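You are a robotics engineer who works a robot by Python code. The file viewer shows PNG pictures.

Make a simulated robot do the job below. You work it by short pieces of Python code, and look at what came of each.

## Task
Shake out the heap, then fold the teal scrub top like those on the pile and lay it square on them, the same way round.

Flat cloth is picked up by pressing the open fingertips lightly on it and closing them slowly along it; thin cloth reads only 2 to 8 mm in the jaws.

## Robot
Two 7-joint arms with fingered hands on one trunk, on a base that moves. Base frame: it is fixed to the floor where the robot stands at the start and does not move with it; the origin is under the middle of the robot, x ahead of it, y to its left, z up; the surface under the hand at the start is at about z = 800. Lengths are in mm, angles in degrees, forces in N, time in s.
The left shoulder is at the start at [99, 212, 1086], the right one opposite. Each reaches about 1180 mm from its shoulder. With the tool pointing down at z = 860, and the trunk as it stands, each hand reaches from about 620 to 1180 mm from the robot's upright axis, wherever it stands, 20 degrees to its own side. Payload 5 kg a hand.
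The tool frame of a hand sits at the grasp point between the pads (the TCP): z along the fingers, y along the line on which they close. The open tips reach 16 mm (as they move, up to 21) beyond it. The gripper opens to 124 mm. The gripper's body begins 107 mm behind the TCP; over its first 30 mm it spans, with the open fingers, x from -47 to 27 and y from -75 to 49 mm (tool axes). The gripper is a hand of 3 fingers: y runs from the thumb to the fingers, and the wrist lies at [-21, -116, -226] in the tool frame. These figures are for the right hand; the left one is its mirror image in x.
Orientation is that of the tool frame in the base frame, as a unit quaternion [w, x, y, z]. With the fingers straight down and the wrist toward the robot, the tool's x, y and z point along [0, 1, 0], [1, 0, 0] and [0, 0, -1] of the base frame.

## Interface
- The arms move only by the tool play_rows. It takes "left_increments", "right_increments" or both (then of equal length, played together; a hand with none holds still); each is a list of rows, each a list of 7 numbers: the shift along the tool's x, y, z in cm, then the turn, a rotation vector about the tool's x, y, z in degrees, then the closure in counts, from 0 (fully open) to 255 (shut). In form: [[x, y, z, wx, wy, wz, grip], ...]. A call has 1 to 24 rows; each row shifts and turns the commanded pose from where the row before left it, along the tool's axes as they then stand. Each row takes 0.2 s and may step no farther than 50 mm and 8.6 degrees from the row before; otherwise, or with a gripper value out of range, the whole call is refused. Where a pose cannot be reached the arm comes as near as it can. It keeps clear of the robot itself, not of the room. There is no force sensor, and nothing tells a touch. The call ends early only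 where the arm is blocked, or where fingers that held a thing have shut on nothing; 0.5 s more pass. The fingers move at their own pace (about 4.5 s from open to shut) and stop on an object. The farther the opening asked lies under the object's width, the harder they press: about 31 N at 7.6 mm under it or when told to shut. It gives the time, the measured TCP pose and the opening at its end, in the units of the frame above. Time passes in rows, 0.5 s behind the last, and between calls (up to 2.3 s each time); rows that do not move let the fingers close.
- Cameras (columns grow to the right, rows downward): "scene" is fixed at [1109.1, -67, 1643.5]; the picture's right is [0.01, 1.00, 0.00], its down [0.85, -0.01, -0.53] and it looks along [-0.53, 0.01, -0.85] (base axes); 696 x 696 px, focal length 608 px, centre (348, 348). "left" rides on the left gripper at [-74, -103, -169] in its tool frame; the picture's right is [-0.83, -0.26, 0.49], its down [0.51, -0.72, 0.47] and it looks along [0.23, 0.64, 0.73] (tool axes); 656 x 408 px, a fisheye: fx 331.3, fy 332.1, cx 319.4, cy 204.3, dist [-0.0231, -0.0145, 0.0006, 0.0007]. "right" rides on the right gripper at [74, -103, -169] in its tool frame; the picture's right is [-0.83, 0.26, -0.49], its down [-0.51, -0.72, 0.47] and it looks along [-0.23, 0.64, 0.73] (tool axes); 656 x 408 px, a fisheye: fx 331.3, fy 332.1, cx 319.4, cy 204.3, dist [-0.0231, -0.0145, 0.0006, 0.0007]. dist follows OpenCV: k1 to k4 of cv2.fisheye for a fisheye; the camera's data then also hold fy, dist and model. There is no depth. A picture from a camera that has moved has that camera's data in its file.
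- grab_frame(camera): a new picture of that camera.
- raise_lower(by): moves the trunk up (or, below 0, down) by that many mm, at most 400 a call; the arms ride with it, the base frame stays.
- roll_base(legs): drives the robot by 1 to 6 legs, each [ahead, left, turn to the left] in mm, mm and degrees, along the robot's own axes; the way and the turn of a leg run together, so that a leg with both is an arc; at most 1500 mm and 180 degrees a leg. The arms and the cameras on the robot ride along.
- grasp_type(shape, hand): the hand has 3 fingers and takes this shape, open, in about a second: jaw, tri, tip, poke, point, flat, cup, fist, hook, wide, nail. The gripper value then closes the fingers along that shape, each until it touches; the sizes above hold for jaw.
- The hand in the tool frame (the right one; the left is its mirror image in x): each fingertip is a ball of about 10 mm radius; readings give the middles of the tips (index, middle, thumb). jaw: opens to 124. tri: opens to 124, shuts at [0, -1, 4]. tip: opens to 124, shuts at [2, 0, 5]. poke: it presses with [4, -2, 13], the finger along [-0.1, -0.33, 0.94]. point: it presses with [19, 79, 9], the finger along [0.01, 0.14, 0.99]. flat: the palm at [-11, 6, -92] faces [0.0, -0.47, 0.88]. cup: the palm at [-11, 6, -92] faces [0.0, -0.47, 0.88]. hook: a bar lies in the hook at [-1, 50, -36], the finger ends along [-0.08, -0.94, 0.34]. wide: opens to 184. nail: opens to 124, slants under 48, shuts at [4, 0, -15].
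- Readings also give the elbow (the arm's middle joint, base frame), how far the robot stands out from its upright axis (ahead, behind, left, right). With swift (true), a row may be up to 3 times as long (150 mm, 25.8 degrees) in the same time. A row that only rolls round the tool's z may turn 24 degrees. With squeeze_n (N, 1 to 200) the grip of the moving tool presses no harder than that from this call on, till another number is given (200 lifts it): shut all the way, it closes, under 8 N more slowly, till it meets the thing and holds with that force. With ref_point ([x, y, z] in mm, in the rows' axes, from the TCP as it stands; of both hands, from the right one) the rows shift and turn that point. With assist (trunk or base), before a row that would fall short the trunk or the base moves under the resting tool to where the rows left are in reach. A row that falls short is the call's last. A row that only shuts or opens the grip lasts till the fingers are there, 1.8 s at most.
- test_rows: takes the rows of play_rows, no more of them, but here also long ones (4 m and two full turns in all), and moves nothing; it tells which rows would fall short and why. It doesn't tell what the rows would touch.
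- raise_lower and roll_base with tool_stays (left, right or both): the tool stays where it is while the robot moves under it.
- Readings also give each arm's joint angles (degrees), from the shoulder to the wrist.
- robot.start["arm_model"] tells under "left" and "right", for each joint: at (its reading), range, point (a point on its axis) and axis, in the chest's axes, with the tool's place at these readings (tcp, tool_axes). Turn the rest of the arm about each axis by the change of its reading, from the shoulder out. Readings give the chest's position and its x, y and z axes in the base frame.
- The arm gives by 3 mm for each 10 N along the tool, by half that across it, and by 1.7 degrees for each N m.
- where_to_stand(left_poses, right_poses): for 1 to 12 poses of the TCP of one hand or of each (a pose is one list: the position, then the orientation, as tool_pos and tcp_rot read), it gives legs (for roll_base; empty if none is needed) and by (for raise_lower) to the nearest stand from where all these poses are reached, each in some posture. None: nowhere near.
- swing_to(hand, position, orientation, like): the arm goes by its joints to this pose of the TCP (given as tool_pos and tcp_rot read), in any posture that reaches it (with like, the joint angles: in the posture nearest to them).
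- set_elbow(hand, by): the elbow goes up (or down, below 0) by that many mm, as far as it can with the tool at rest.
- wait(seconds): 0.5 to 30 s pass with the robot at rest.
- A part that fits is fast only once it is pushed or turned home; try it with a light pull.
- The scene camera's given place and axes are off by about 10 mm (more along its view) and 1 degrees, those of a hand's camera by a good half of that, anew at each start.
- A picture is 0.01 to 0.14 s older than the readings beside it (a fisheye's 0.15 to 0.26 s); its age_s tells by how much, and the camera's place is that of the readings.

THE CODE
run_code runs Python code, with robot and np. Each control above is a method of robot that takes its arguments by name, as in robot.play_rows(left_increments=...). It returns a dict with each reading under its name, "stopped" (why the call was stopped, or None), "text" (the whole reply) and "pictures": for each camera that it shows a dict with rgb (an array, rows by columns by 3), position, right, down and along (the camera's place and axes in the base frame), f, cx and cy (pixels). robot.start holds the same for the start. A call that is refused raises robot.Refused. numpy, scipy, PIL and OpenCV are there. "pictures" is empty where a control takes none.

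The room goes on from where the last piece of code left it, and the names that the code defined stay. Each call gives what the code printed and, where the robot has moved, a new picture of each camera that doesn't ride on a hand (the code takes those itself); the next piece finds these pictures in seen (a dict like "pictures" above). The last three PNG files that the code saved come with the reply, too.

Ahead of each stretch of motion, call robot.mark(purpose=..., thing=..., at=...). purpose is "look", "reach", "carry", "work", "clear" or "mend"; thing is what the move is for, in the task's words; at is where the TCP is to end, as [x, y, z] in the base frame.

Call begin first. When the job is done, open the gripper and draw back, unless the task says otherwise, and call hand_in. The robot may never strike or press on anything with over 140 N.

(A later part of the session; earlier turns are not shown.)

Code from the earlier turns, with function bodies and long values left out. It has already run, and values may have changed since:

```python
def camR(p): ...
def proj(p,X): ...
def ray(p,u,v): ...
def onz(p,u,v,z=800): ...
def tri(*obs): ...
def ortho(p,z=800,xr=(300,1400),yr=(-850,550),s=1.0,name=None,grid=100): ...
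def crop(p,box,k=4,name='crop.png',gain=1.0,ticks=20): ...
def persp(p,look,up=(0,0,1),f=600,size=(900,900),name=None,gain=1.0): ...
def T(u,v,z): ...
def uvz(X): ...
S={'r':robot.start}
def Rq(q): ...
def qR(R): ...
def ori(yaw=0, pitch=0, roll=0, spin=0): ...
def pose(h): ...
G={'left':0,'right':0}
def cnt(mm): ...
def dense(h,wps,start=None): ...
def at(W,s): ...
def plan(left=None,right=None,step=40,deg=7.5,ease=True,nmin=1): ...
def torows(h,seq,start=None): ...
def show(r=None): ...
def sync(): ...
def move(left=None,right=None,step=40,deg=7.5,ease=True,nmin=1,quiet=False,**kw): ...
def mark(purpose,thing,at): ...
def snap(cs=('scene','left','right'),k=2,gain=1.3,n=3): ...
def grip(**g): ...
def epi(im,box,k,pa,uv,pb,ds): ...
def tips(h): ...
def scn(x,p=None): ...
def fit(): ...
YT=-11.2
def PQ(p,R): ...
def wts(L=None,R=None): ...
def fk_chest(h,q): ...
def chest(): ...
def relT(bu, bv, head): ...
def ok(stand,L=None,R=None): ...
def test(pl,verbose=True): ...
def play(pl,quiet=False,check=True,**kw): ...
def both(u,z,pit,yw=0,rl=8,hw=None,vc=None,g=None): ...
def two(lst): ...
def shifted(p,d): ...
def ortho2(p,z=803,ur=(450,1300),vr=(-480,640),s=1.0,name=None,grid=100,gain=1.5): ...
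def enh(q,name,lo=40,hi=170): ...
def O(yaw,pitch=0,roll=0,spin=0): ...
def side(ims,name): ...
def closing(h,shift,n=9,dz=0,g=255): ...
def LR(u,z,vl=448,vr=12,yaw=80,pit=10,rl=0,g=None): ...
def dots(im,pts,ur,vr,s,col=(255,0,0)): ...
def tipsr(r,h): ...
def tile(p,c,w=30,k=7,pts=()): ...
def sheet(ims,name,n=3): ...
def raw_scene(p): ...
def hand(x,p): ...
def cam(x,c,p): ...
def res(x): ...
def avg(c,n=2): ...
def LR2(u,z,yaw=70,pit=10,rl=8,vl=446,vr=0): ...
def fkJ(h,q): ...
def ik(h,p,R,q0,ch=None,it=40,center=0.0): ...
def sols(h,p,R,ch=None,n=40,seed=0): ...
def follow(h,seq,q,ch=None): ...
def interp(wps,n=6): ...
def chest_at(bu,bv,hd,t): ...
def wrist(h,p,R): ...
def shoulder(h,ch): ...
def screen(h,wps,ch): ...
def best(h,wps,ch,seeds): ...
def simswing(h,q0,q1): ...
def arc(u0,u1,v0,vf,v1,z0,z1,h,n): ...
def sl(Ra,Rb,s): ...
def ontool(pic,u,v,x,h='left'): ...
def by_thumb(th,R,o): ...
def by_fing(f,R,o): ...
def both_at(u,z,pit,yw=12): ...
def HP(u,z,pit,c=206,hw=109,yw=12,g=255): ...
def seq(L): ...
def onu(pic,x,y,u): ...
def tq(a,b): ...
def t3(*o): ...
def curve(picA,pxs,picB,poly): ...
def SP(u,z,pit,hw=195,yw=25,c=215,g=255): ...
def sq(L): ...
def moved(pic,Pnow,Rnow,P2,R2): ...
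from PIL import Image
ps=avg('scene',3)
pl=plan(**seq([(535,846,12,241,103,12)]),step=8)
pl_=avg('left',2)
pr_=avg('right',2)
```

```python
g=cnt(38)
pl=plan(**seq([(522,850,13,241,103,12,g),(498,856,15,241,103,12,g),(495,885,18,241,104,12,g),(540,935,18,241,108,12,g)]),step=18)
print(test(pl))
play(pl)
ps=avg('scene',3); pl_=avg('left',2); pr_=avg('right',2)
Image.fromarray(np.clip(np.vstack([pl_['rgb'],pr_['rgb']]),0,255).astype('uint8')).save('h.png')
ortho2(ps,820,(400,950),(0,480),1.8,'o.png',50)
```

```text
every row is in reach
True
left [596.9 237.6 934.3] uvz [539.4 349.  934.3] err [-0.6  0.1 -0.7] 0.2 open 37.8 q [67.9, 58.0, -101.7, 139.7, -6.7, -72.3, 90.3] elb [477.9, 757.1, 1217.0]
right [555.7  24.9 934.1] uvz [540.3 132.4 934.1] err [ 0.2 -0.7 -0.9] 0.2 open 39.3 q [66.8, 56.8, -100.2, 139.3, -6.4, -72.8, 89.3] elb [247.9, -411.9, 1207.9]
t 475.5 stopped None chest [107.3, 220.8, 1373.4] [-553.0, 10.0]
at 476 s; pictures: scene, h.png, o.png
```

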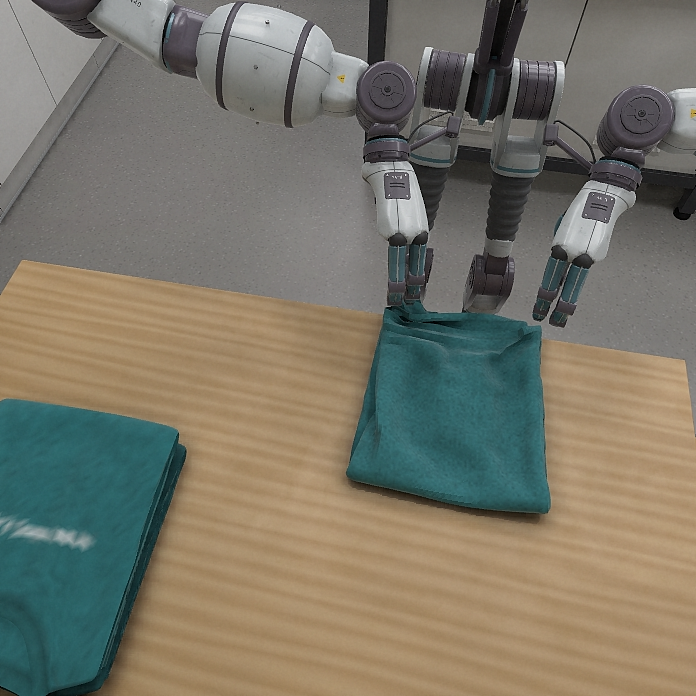

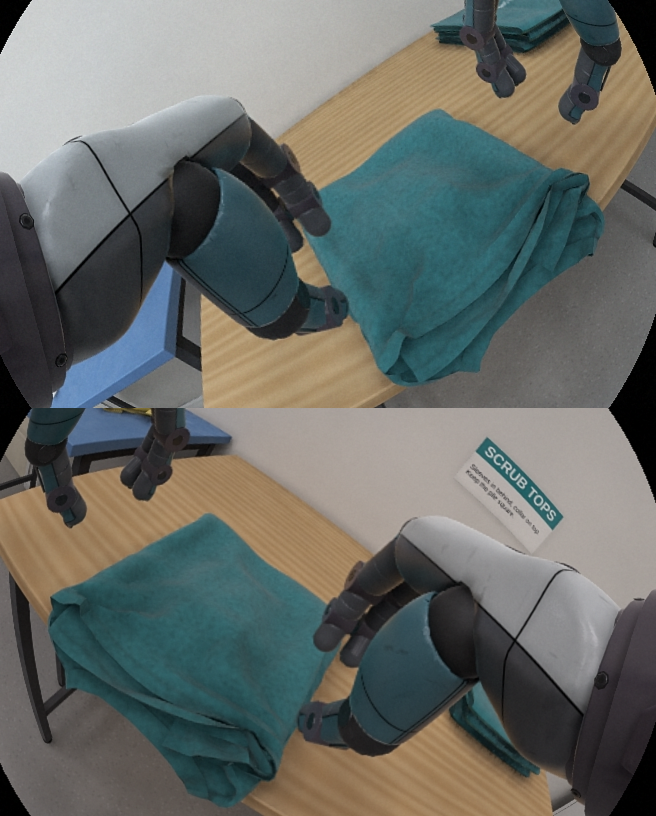

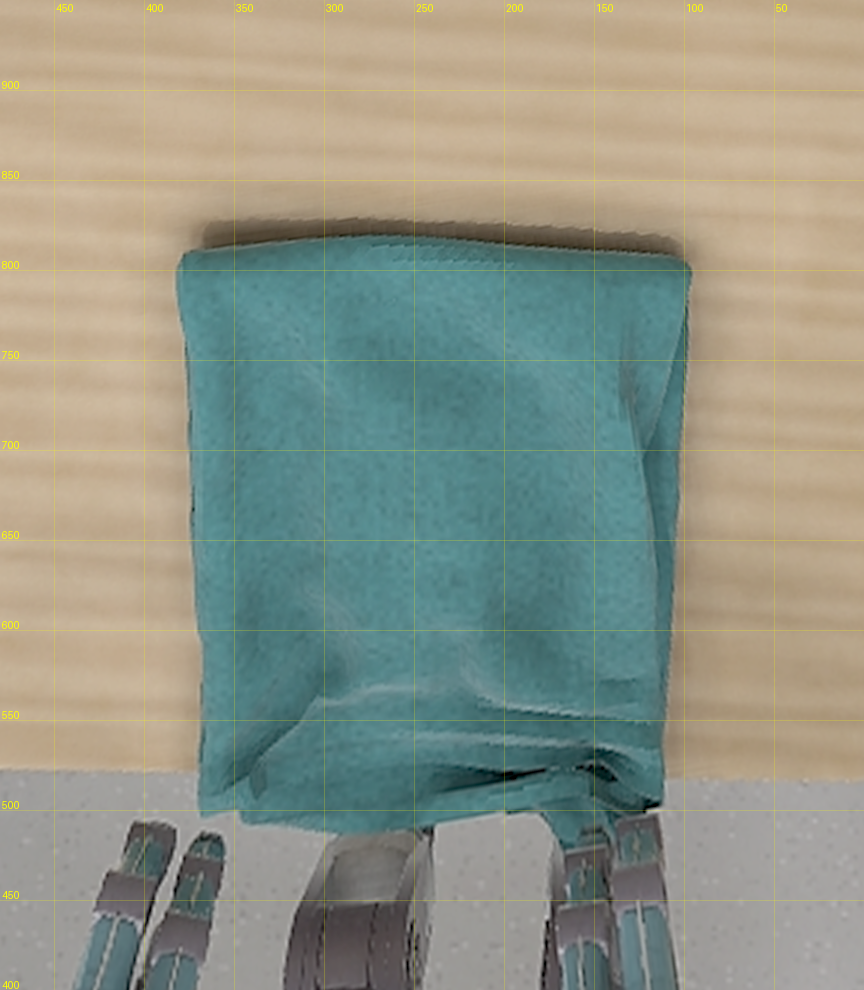

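```python
print(S['r']['left_fingertips'],S['r']['right_fingertips'])
g=cnt(52)
mark('reach','folded scrub top, corners of the fold',T(796,240,822))
pl=plan(**seq([(680,940,5,240,110,9,g),(770,912,-5,240,110,6,g),(794,878,-7,240,110,6,g)]),step=36)
print(test(pl))
play(pl)
print(S['r']['left_fingertips'],S['r']['right_fingertips'])
ps=avg('scene',3); pl_=avg('left',3); pr_=avg('right',3)
Image.fromarray(np.clip(np.vstack([pl_['rgb'],pr_['rgb']]),0,255).astype('uint8')).save('h.png')
ortho2(ps,820,(400,950),(0,480),1.8,'o.png',50)
```

```text
[[-8.0, 28.9, 4.8], [14.6, 29.1, 5.0], [-0.2, -30.0, 4.1]] [[8.7, 29.2, 4.4], [-15.6, 29.3, 4.7], [0.3, -30.4, 2.8]]
every row is in reach
True
left [847.7 188.3 877.8] uvz [795.  349.4 877.8] err [ 0.8 -0.8 -0.2] 0.2 open 48.8 q [82.2, 38.7, -97.0, 93.9, 47.0, -57.4, 64.0] elb [591.1, 616.9, 1250.0]
right [804.  -27.3 877.9] uvz [794.  129.4 877.9] err [-0.1 -0.6 -0.1] 0.2 open 50.7 q [81.2, 38.2, -95.6, 93.8, 46.5, -58.3, 63.6] elb [402.1, -327.1, 1243.0]
t 478.4 stopped None chest [107.1, 220.9, 1373.4] [-553.0, 10.0]
[[-8.8, 34.6, 5.1], [16.0, 35.5, 5.3], [-0.4, -37.4, 4.7]] [[9.1, 34.6, 5.3], [-14.3, 35.8, 5.5], [0.4, -35.5, 3.4]]
at 478 s; pictures: scene, h.png, o.png
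```

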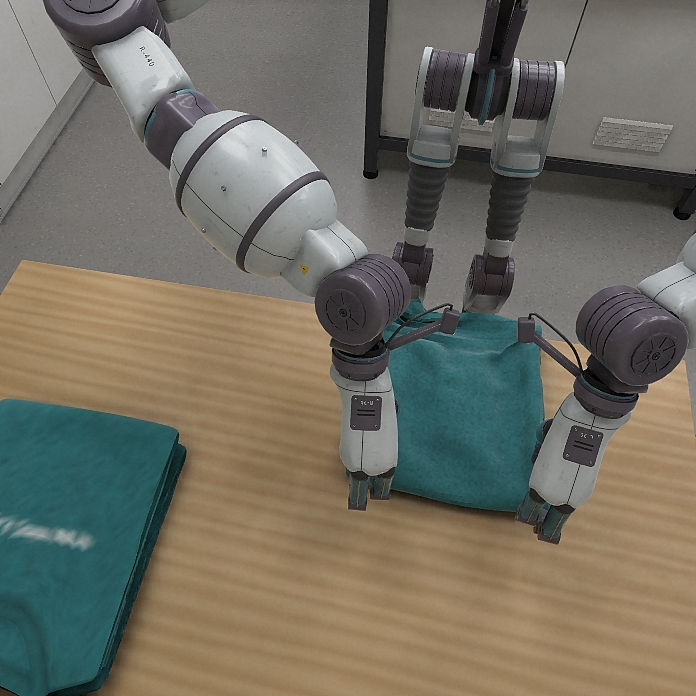

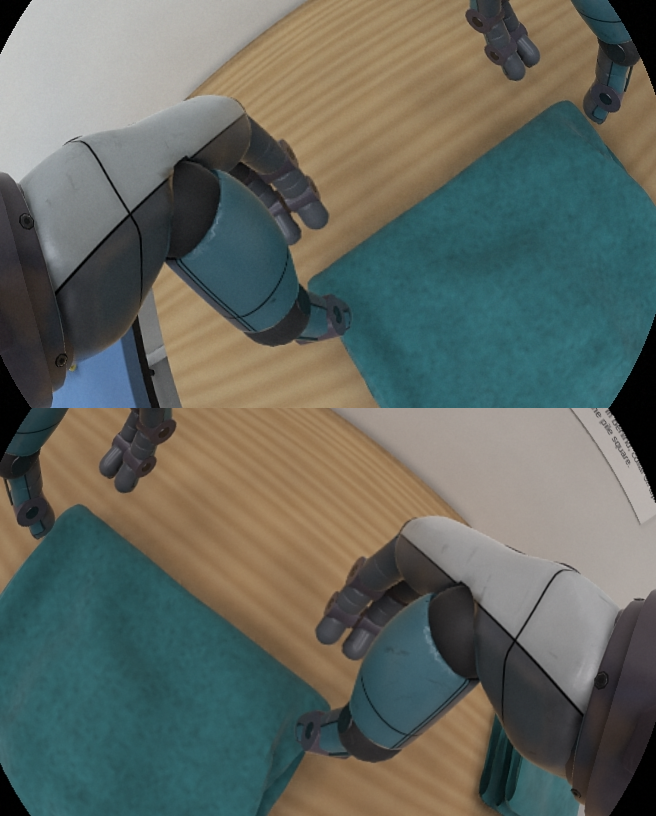

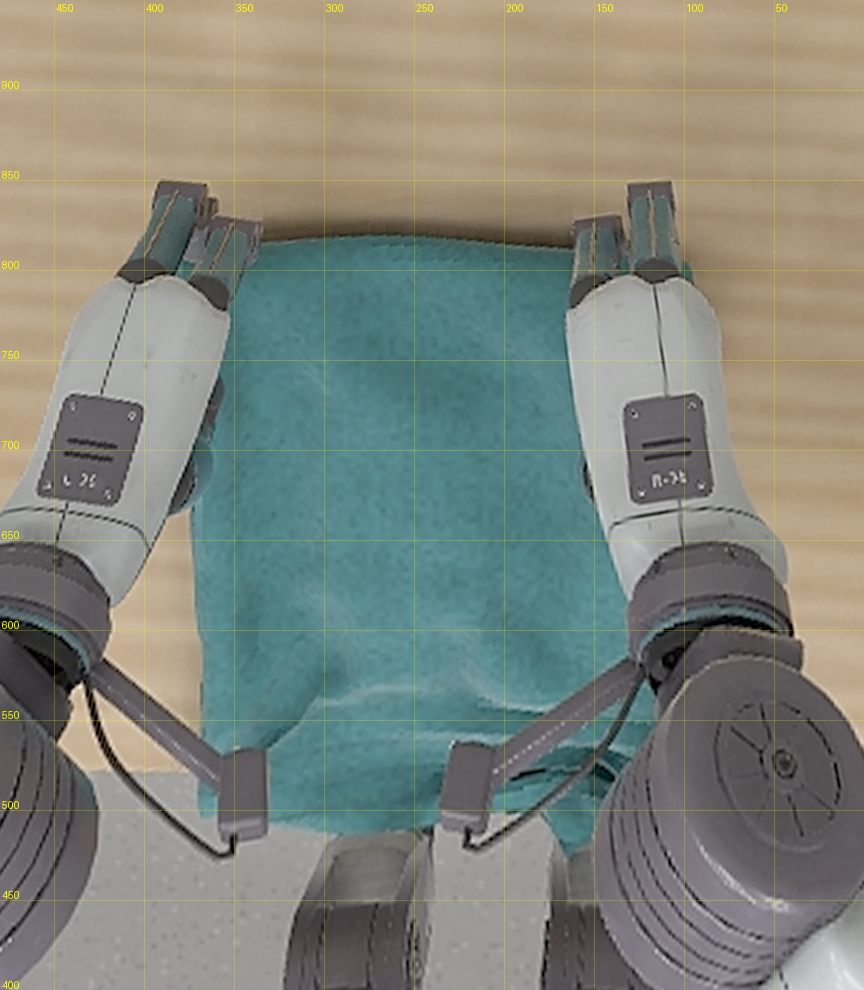

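```python
a=ortho2(pl_,822,(680,900),(40,440),2,None,20); b=ortho2(pr_,822,(680,900),(40,440),2,None,20)
im=Image.new('RGB',(a.width,a.height*2)); im.paste(a,(0,0)); im.paste(b,(0,a.height)); im.save('o.png')
print(t3((pl_,311,283),(pr_,78,505-408)))
print(t3((pl_,568,101),(pr_,330,706-408)))
for h in G: print(h,[uvz(t).round() for t in tips(h)])
```

```text
(array([805.8, 376.1, 829. ]), [0.9, 0.9])
(array([807.1,  87.2, 800.5]), [0.9, 0.9])
left [array([828., 337., 868.]), array([831., 362., 868.]), array([758., 353., 878.])]
right [array([826., 142., 868.]), array([830., 119., 868.]), array([758., 126., 879.])]
at 478 s; pictures: o.png
```

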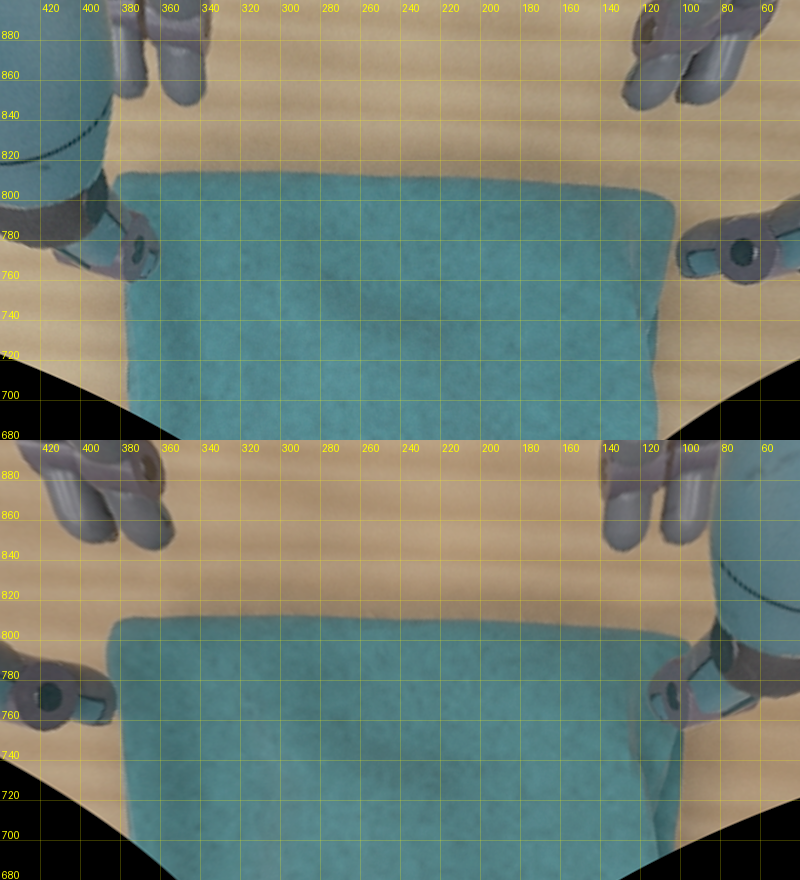

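```python
RL=O(-6,-7); RR=O(6,-7)
move(left=[(T(797,349,845),RL),(T(797,349,816),RL)],right=[(T(790,136,847),RR),(T(790,136,818.5),RR)],step=[22,12])
for h in G: print(h,[uvz(t).round() for t in tips(h)])
pl_=avg('left',3); pr_=avg('right',3)
c1=crop(pl_,(220,20,656,400),2,None,1.4); c2=crop(pr_,(0,20,436,400),2,None,1.4); side([c1,c2],'h.png')
```

```text
left [851.1 186.9 819.1] uvz [798.6 348.7 819.1] err [ 1.5 -0.6  3.1] 0.4 open 49.2 q [78.2, 36.4, -98.3, 88.5, 43.6, -52.9, 65.0] elb [588.9, 600.1, 1221.2]
right [801.8 -20.2 822.3] uvz [790.5 135.9 822.3] err [ 0.4 -0.2  3.8] 0.4 open 51.1 q [76.8, 36.0, -96.1, 89.9, 42.2, -54.9, 65.2] elb [403.2, -311.9, 1211.9]
t 479.9 stopped None chest [105.0, 221.2, 1373.8] [-553.0, 10.0]
left [array([831., 336., 810.]), array([834., 360., 811.]), array([761., 353., 819.])]
right [array([823., 148., 814.]), array([827., 125., 813.]), array([753., 131., 824.])]
at 480 s; pictures: scene, h.png
```

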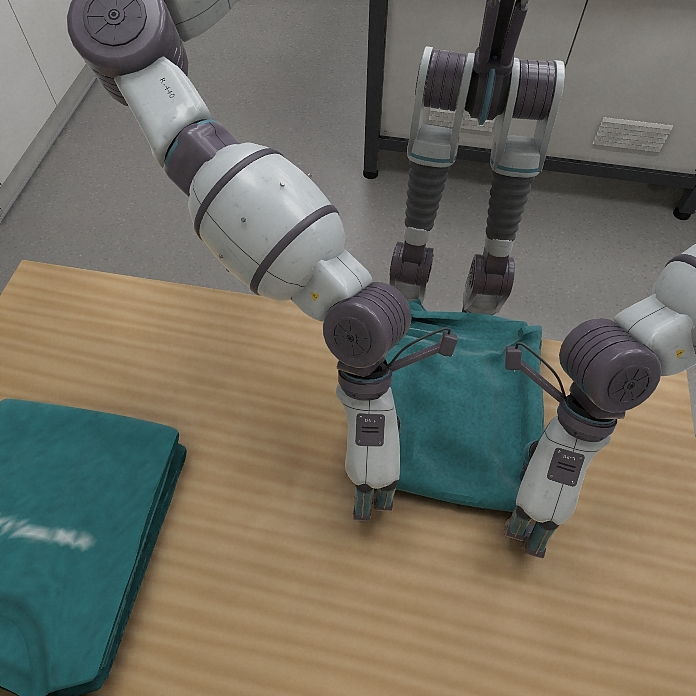

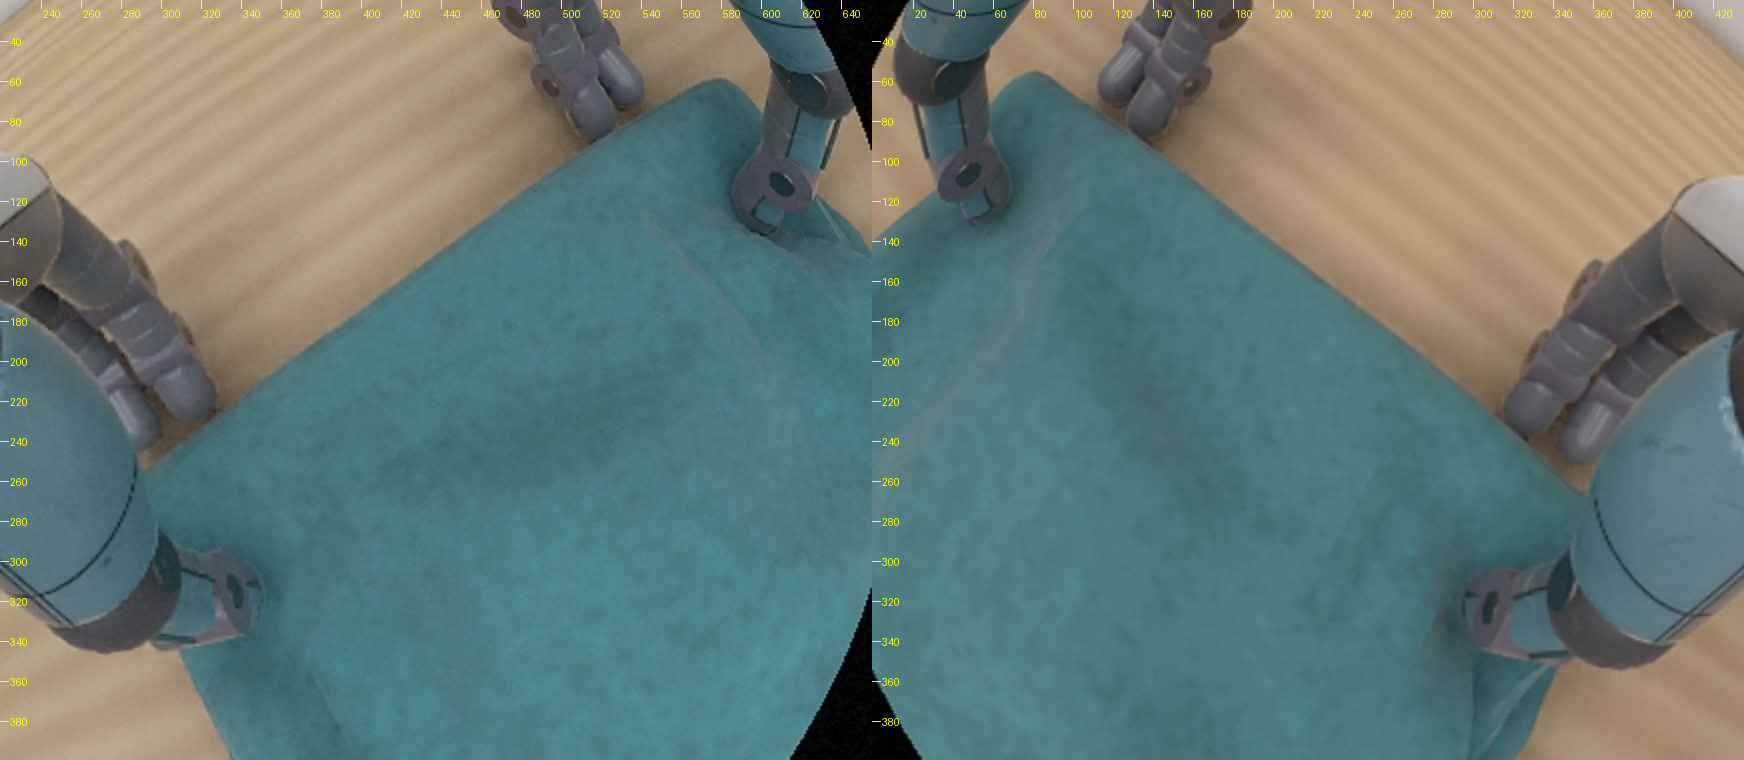

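```python
yl=RL.apply([0,1,0]); yl[2]=0; yl/=np.linalg.norm(yl)
yr=RR.apply([0,1,0]); yr[2]=0; yr/=np.linalg.norm(yr)
play(dict(left=closing('left',-22*yl,11,0.5),right=closing('right',-22*yr,11,0.5)))
print(S['r']['left_fingertips'],S['r']['right_fingertips'])
pl_=avg('left',3); pr_=avg('right',3)
c1=crop(pl_,(220,20,656,400),2,None,1.4); c2=crop(pr_,(0,20,436,400),2,None,1.4); side([c1,c2],'h.png')
```

```text
left [829.5 193.3 819.5] uvz [776.2 350.7 819.5] err [ 0.9 -0.8  3. ] 0.3 open 2.7 q [77.7, 38.2, -98.0, 92.4, 41.9, -54.6, 66.7] elb [581.9, 614.2, 1219.0]
right [779.6 -17.  821.9] uvz [768.1 134.7 821.9] err [0.1 1.  2.9] 0.2 open 2.3 q [76.9, 37.6, -96.9, 93.5, 41.0, -56.3, 67.3] elb [394.9, -321.0, 1212.9]
t 483.3 stopped None chest [106.0, 221.2, 1373.3] [-553.0, 10.0]
[[-5.2, 6.5, 5.0], [15.0, 5.7, 3.7], [-0.6, -18.6, 3.1]] [[8.0, 7.2, 4.8], [-15.8, 6.2, 4.8], [-1.2, -17.2, 3.2]]
at 484 s; pictures: scene, h.png
```

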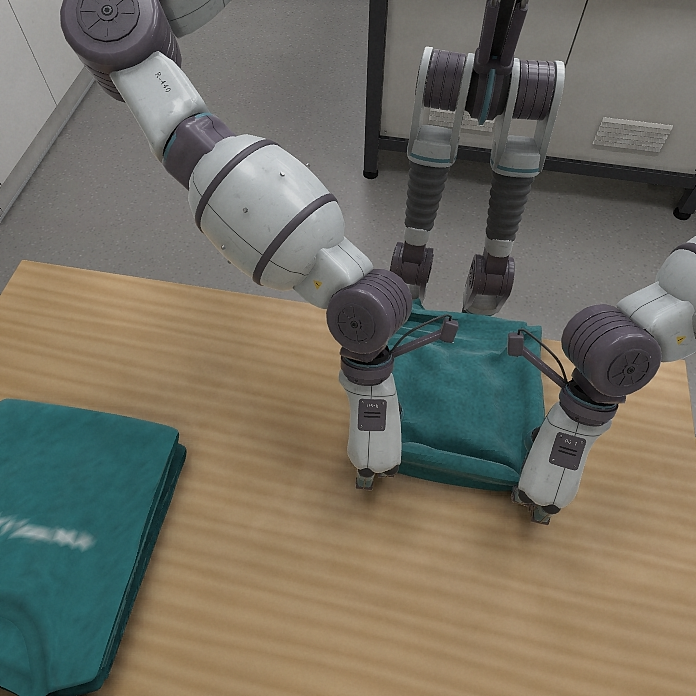

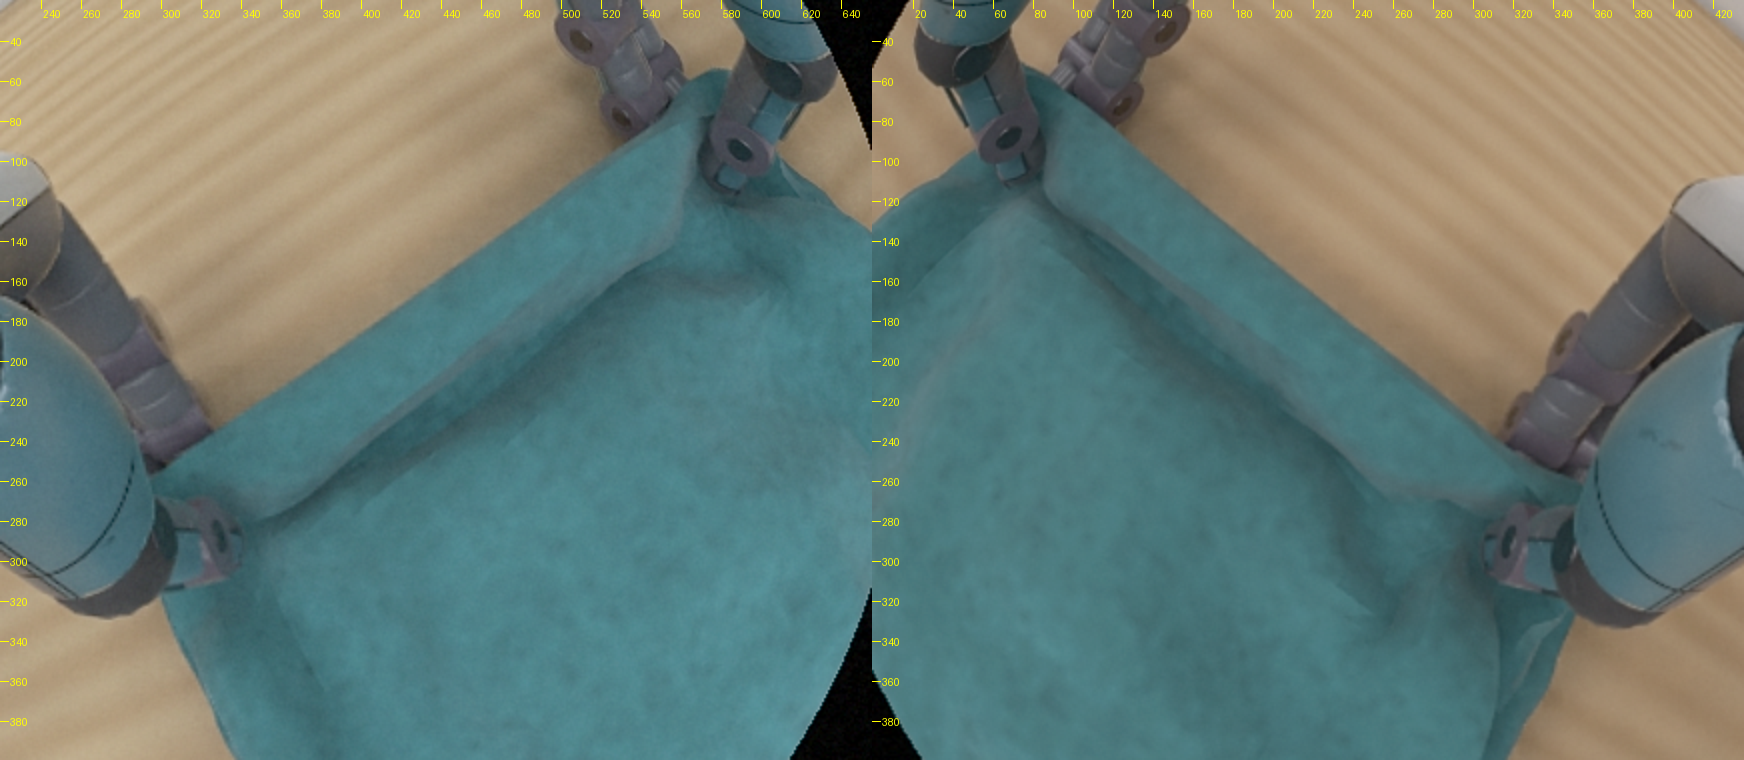

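```python
def bp(u,z,pit,c=-281,hw=108,yw=6): return (T(u,c+hw,z),O(-yw,pit)),(T(u,c-hw,z),O(yw,pit))
for bu in (150,200,250,300):
    for (u,z,pit) in [(1150,1215,20),(1150,1215,35),(1150,1215,50),(1000,1080,40),(1000,1080,55),(810,880,30),(810,880,45),(810,880,60),(740,890,50)]:
        a,b=bp(u,z,pit); print(bu,(u,z,pit),ok((bu,-281,YT),[a],[b]))
```

```text
150 (1150, 1215, 20) legs: [[75.0, 0.0, 0.0]] by: 0.0
150 (1150, 1215, 35) legs: [] by: -100.0
150 (1150, 1215, 50) legs: [] by: -100.0
150 (1000, 1080, 40) legs: [] by: 0.0
150 (1000, 1080, 55) legs: [] by: 0.0
150 (810, 880, 30) legs: [] by: 0.0
150 (810, 880, 45) legs: [] by: 0.0
150 (810, 880, 60) legs: [] by: 0.0
150 (740, 890, 50) legs: [] by: 0.0
200 (1150, 1215, 20) legs: [] by: -100.0
200 (1150, 1215, 35) legs: [] by: 0.0
200 (1150, 1215, 50) legs: [] by: 0.0
200 (1000, 1080, 40) legs: [] by: 0.0
200 (1000, 1080, 55) legs: [] by: 0.0
200 (810, 880, 30) legs: [] by: 0.0
200 (810, 880, 45) legs: [] by: 0.0
200 (810, 880, 60) legs: [] by: 0.0
200 (740, 890, 50) legs: [] by: 0.0
250 (1150, 1215, 20) legs: [] by: 0.0
250 (1150, 1215, 35) legs: [] by: 0.0
250 (1150, 1215, 50) legs: [] by: 0.0
250 (1000, 1080, 40) legs: [] by: 0.0
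250 (1000, 1080, 55) legs: [] by: 0.0
250 (810, 880, 30) legs: [] by: 0.0
250 (810, 880, 45) legs: [] by: 0.0
250 (810, 880, 60) legs: [] by: 0.0
250 (740, 890, 50) legs: [] by: 0.0
300 (1150, 1215, 20) legs: [] by: 0.0
300 (1150, 1215, 35) legs: [] by: 0.0
300 (1150, 1215, 50) legs: [] by: 0.0
300 (1000, 1080, 40) legs: [] by: 0.0
300 (1000, 1080, 55) legs: [] by: 0.0
300 (810, 880, 30) legs: [] by: 0.0
300 (810, 880, 45) legs: [] by: 0.0
300 (810, 880, 60) legs: [] by: 0.0
300 (740, 890, 50) legs: [] by: 0.0
at 486 s; pictures: scene
```

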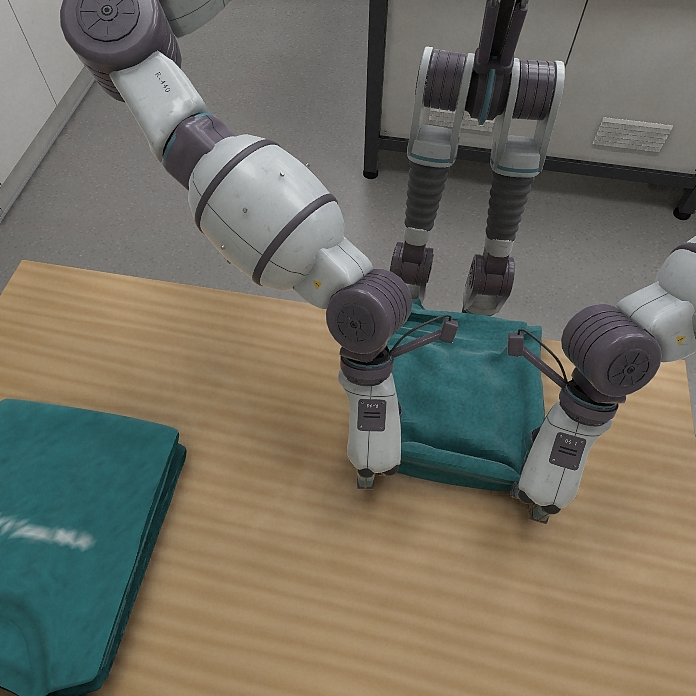

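```python
for bu in (230,260,300):
    d=bu-66.6
    for pe in (40,55):
        L=[(765,900,-5,243,108,6),(745,1050,5,243,108,6),(760,1215,20,243,108,6),(1150-d,1215,30,243,108,6),(1000-d,1080,40,243,108,6),(810-d,880,pe,243,108,6),(740-d,890,pe,243,108,6)]
        print(bu,pe); test(plan(**seq(L),step=40))
```

```text
230 40
every row is in reach
230 55
every row is in reach
260 40
every row is in reach
260 55
every row is in reach
300 40
every row is in reach
300 55
every row is in reach
at 486 s; pictures: scene
```

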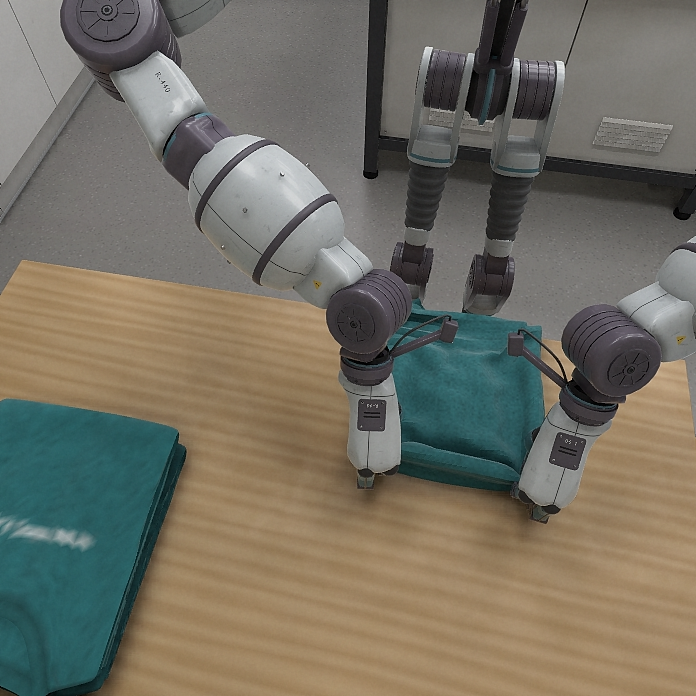

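```python
mark('carry','folded scrub top',T(800,-281,880))
pl=plan(**seq([(771,850,-7,243,108,6),(760,950,-5,243,108,6)]),step=[12,20])
play(pl)
pl_=avg('left',3); pr_=avg('right',3)
Image.fromarray(np.clip(np.vstack([pl_['rgb'],pr_['rgb']]),0,255).astype('uint8')).save('h.png')
```

```text
left [814.1 196.3 949.5] uvz [760.5 350.7 949.5] err [ 0.4 -0.4 -0.5] 0.3 open 0.0 q [85.9, 43.7, -95.5, 105.2, 46.5, -63.1, 67.6] elb [581.2, 651.9, 1281.0]
right [771.6 -15.2 950.4] uvz [759.9 135.  950.4] err [-0.1 -0.   0.4] 0.1 open 0.0 q [84.7, 42.3, -93.8, 104.9, 46.0, -64.8, 67.5] elb [384.9, -352.0, 1272.0]
t 488.2 stopped None chest [107.8, 221.0, 1373.1] [-553.0, 10.0]
at 489 s; pictures: scene, h.png
```

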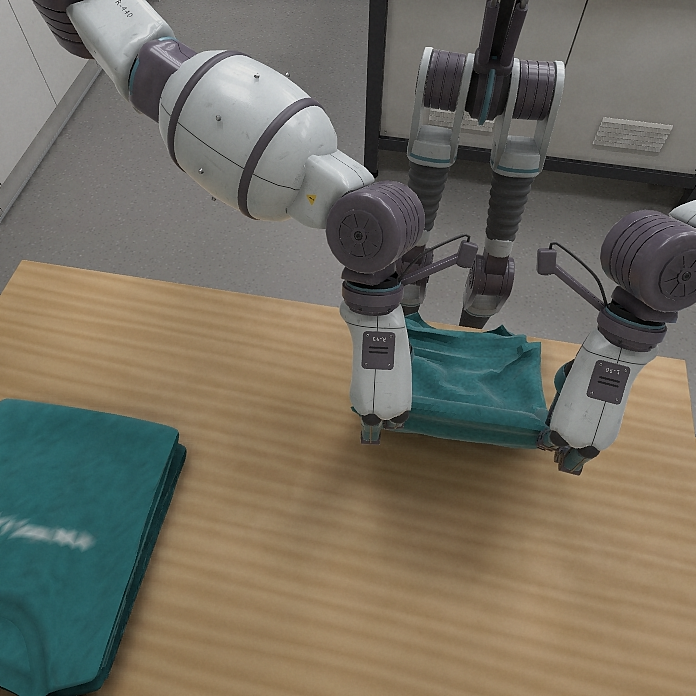

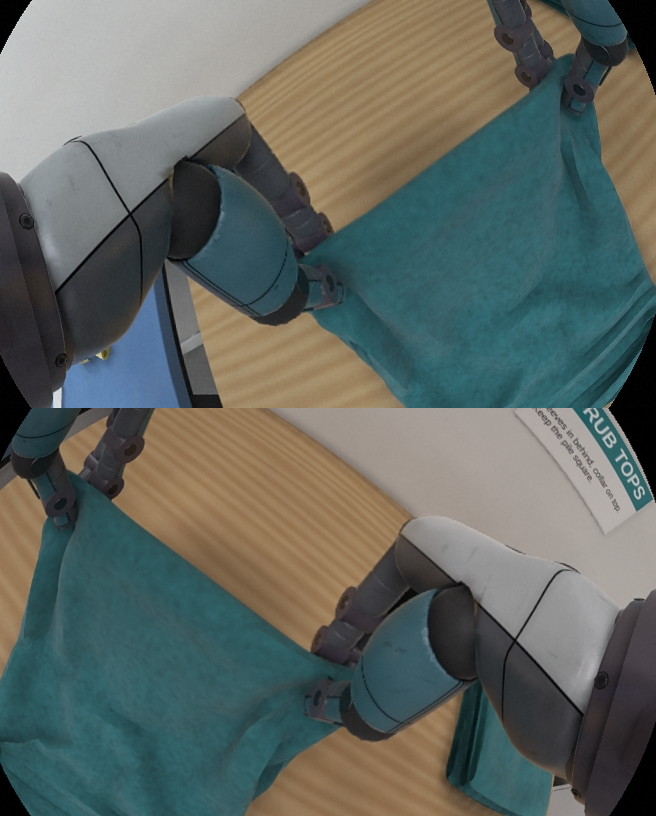

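```python
c1=crop(pl_,(480,0,656,160),4,None,1.5); c2=crop(pr_,(0,0,176,160),4,None,1.5); side([c1,c2],'h.png')
c1=crop(pl_,(250,180,426,340),4,None,1.5); c2=crop(pr_,(230,180,406,340),4,None,1.5); side([c1,c2],'h2.png')
print(S['r']['left_fingertips'],S['r']['right_fingertips'])
```

```text
[[-9.5, 5.0, 6.7], [14.4, 4.0, 5.2], [-1.1, -19.4, 4.1]] [[8.6, 6.4, 6.2], [-13.8, 6.5, 6.0], [0.2, -18.1, 3.6]]
at 489 s; pictures: h.png, h2.png
```

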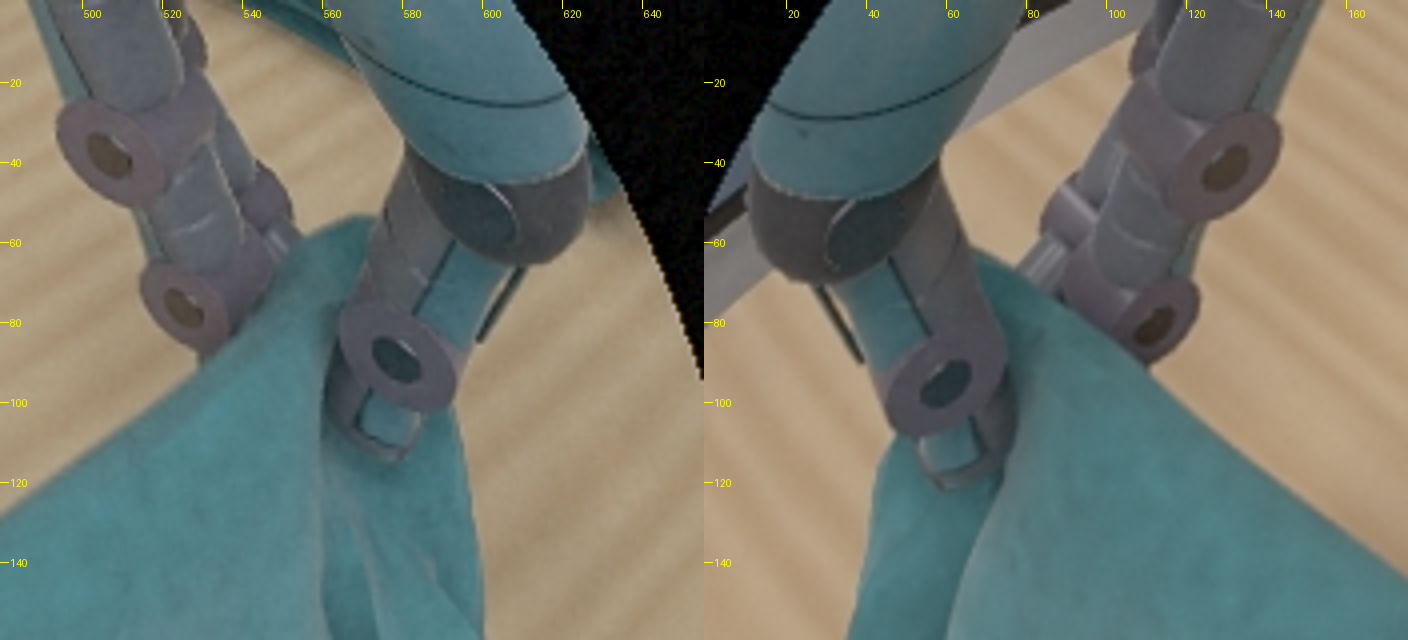

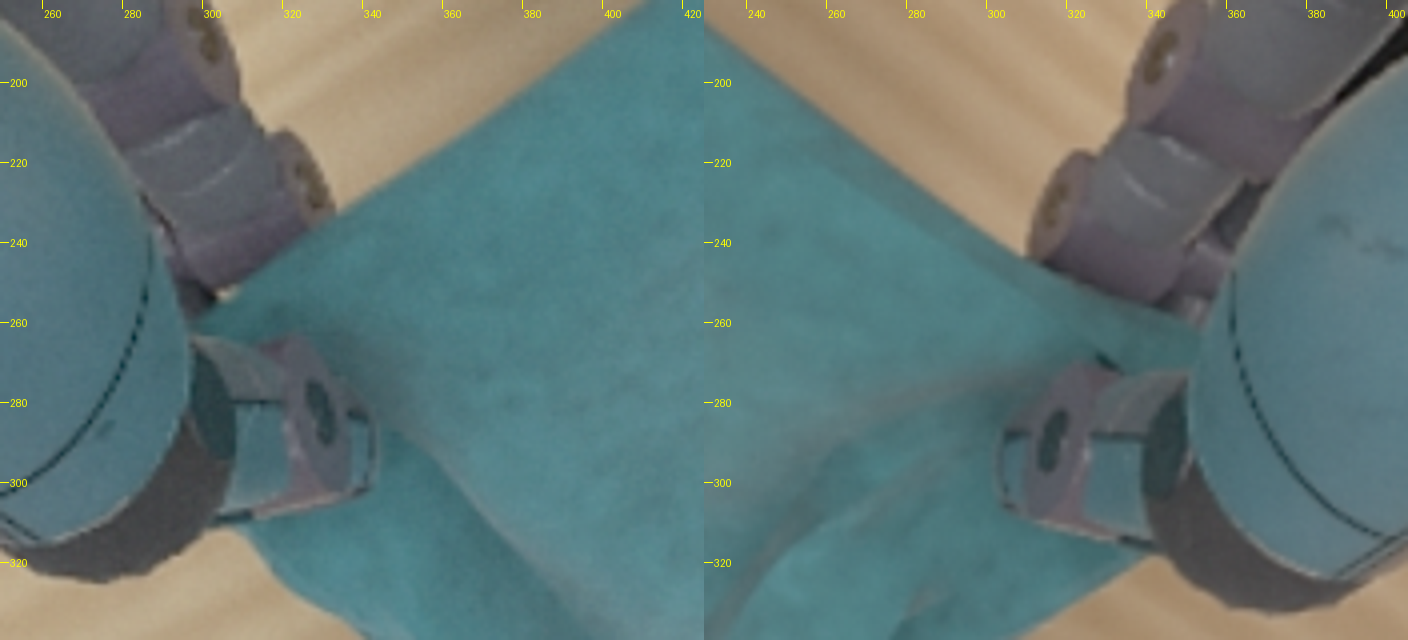

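```python
pl=plan(**seq([(745,1050,2,243,108,6),(745,1140,10,243,108,6),(760,1215,20,243,108,6)]),step=[22,18,18])
play(pl)
ps=avg('scene',3);pl_=avg('left',3); pr_=avg('right',3)
Image.fromarray(np.clip(np.vstack([pl_['rgb'],pr_['rgb']]),0,255).astype('uint8')).save('h.png')
crop(ps,(300,200,640,540),2.6,'s.png',1.4)
```

```text
left [ 813.7  197.1 1214.1] uvz [ 759.9  351.4 1214.1] err [-0.   0.4 -0.9] 0.2 open 0.0 q [97.8, 51.7, -86.2, 123.8, 36.8, -71.8, 74.3] elb [556.0, 707.0, 1364.9]
right [ 771.9  -15.4 1214.2] uvz [ 760.2  134.8 1214.2] err [ 0.2 -0.2 -0.8] 0.3 open 0.0 q [96.4, 49.9, -84.7, 123.5, 36.1, -73.1, 74.3] elb [345.9, -393.1, 1358.0]
t 493.0 stopped None chest [107.4, 220.8, 1373.8] [-553.0, 10.0]
at 494 s; pictures: scene, h.png, s.png
```

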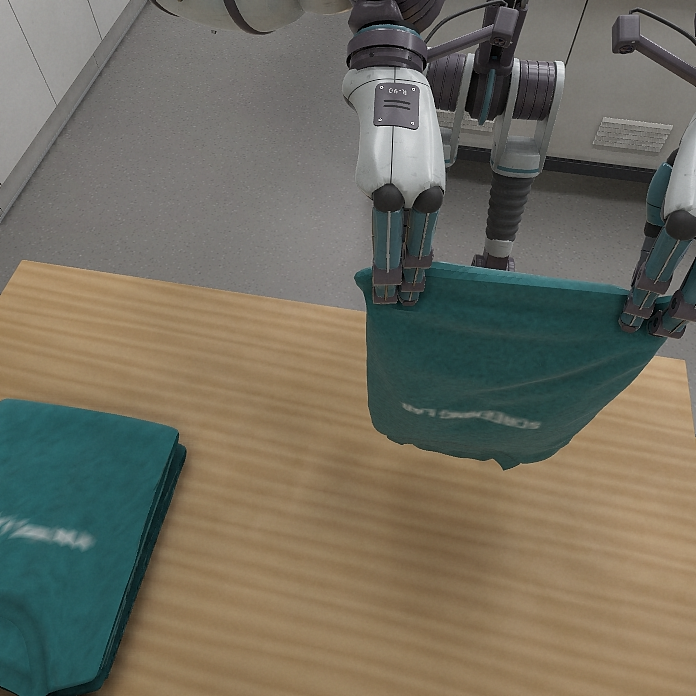

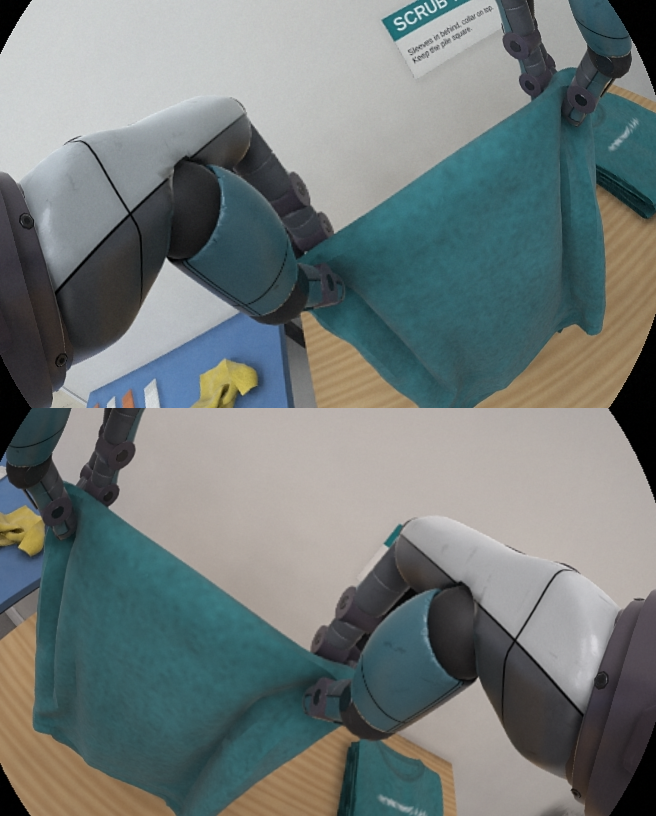

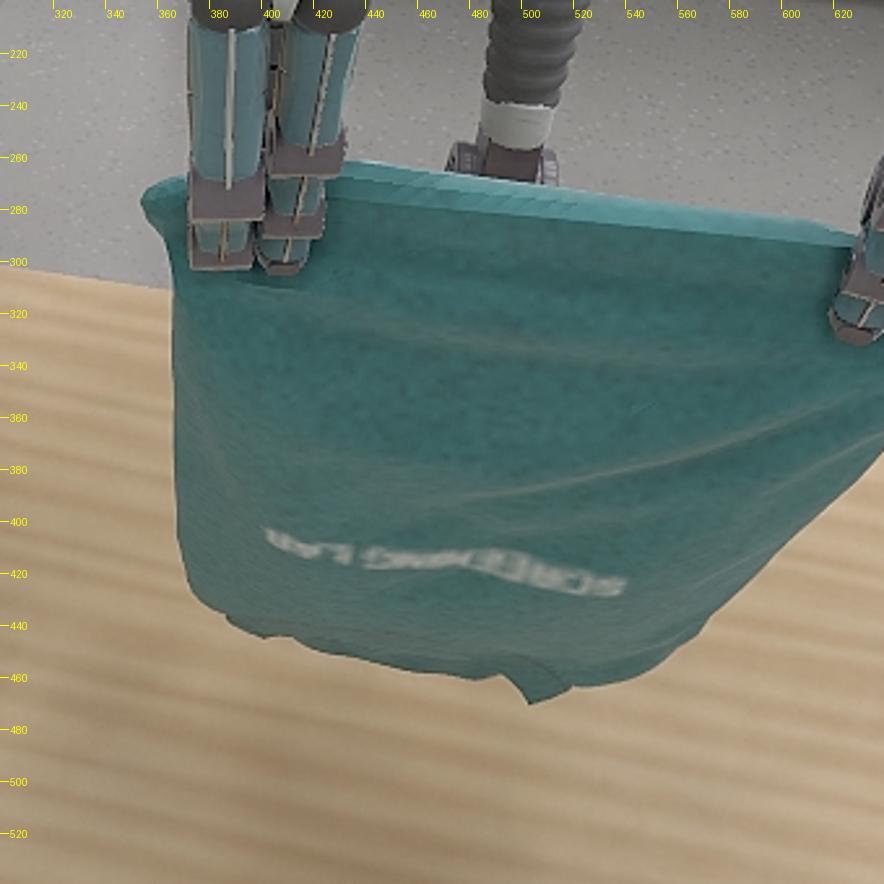

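```python
for u in (730,760,790,820):
    print(u,'neck L',uvz(onu(ps,503,470,u)).round(),'neck R',uvz(onu(ps,400,444,u)).round(),'print',uvz(onu(ps,470,415,u)).round(),'| hemR',uvz(onu(pl_,600,334,u)).round(),'hemL',uvz(onu(pr_,36,322,u)).round())
c1=crop(pl_,(400,180,656,408),3.2,None,1.6); c2=crop(pr_,(0,180,256,408),3.2,None,1.6); side([c1,c2],'h.png')
```

```text
730 neck L [652. 466. 753.] neck R [684. 306. 790.] print [667. 388. 920.] | hemR [700. 226. 753.] hemL [637. 540. 812.]
760 neck L [684. 457. 825.] neck R [713. 310. 859.] print [698. 385. 978.] | hemR [738. 185. 624.] hemL [658. 592. 696.]
790 neck L [717. 448. 897.] neck R [743. 314. 928.] print [ 730.  383. 1036.] | hemR [777. 144. 494.] hemL [678. 644. 579.]
820 neck L [749. 440. 969.] neck R [773. 319. 997.] print [ 761.  380. 1095.] | hemR [816. 103. 365.] hemL [698. 696. 463.]
at 494 s; pictures: h.png
```

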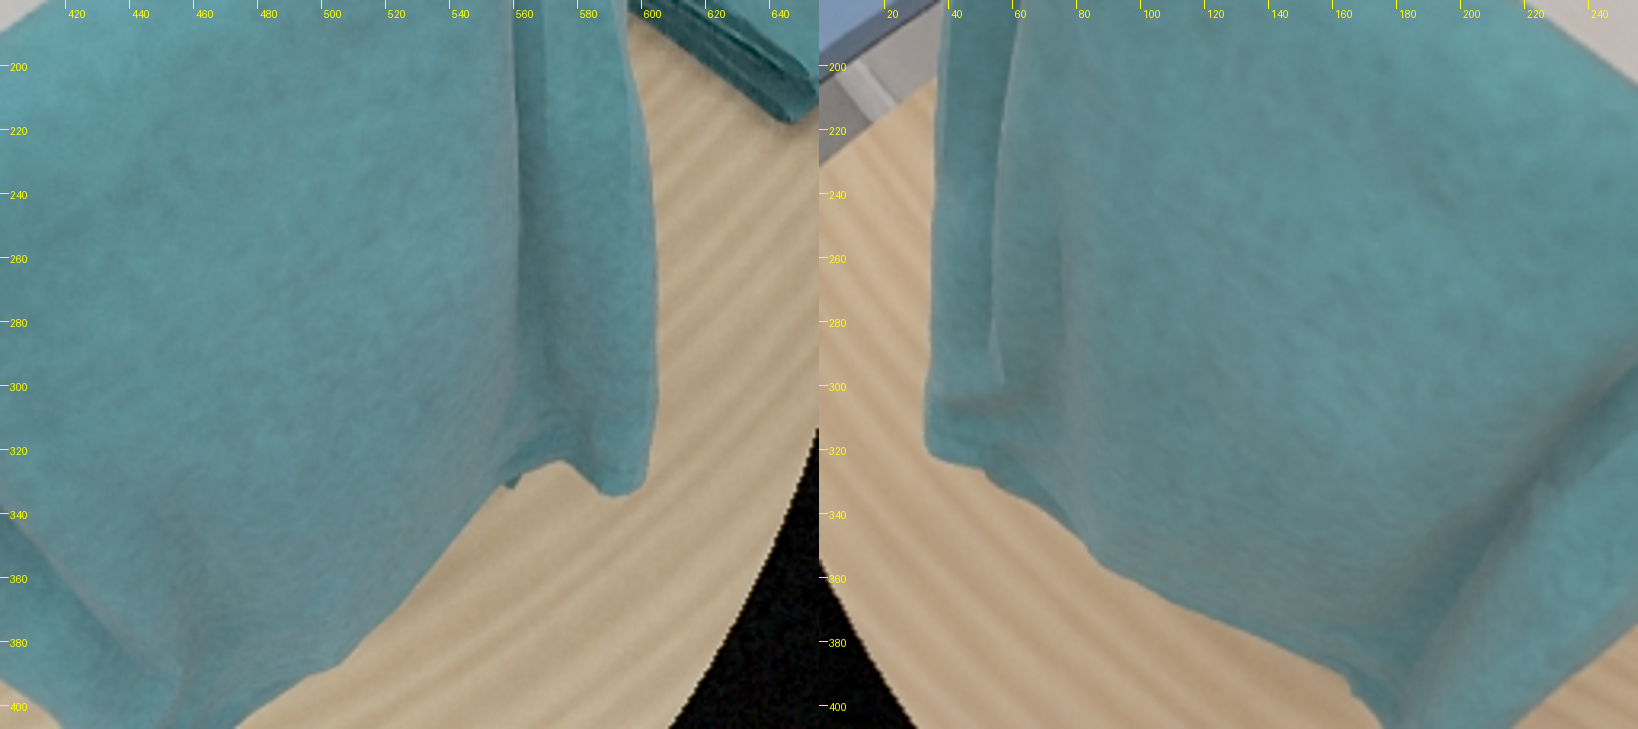

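```python
for u in (730,750,770,790):
    print(u,'neck L',onu(ps,503,470,u),'neck R',onu(ps,400,444,u),'print',onu(ps,470,415,u),'| hemR',onu(pl_,600,334,u),'hemL',onu(pr_,36,322,u))
print(t3((pl_,597,333),(pr_,186,412)))
print(t3((pl_,559,332),(ps,400,444)), t3((pl_,559,332),(ps,387,437)))
```

```text
730 neck L [730.  330.2 753.2] neck R [730.  167.6 790.1] print [730.  250.5 919.5] | hemR [730.   85.3 752.9] hemL [730.  406.1 812. ]
750 neck L [750.  320.3 801.2] neck R [750.  166.5 836. ] print [750.  244.9 958.5] | hemR [750.   53.6 666.6] hemL [750.  437.4 734.5]
770 neck L [770.  310.4 849.1] neck R [770.  165.3 882. ] print [770.  239.3 997.5] | hemR [770.   22.  580.3] hemL [770.  468.6 657. ]
790 neck L [790.  300.6 897.1] neck R [790.  164.2 928. ] print [ 790.   233.7 1036.5] | hemR [790.   -9.7 494.1] hemL [790.  499.8 579.4]
(array([707.7, 147.3, 932.9]), [15.6, 15.6])
(array([758.2, 167.8, 853.1]), [1.8, 1.8]) (array([755.1, 158. , 854.1]), [12.0, 12.0])
at 494 s; pictures: none, as the robot has not moved
```

```python
move(**seq([(785,1240,25,243,108,6)]),step=14,quiet=True)
r=robot.roll_base(legs=[[200,-521,0]]); S['r']=r; sync(); show(); print(r['robot x, y, heading'], uvz(np.r_[r['robot x, y, heading'][:2],0]))
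ps=avg('scene',3);pl_=avg('left',3); pr_=avg('right',3)
Image.fromarray(np.clip(np.vstack([pl_['rgb'],pr_['rgb']]),0,255).astype('uint8')).save('h.png')
crop(ps,(0,340,340,696),2.6,'s.png',1.4)
```

```text
left [ 935.3 -356.8 1239.2] uvz [ 986.8 -168.3 1239.2] err [0. 0. 0.] 0.0 open 0.0 q [98.7, 51.2, -86.2, 122.2, 32.7, -69.9, 74.8] elb [656.0, 154.9, 1370.1]
right [ 893.2 -569.3 1239.1] uvz [ 986.8 -385.  1239.1] err [0. 0. 0.] 0.0 open 0.0 q [97.2, 49.5, -84.4, 121.7, 32.6, -71.1, 74.6] elb [446.1, -939.0, 1361.9]
t 501.3 stopped None chest [204.6, -327.6, 1373.7] [-554.0, 10.0]
[211.1, -328.9, -11.4] [ 271.  -281.6    0. ]
at 502 s; pictures: scene, h.png, s.png
```

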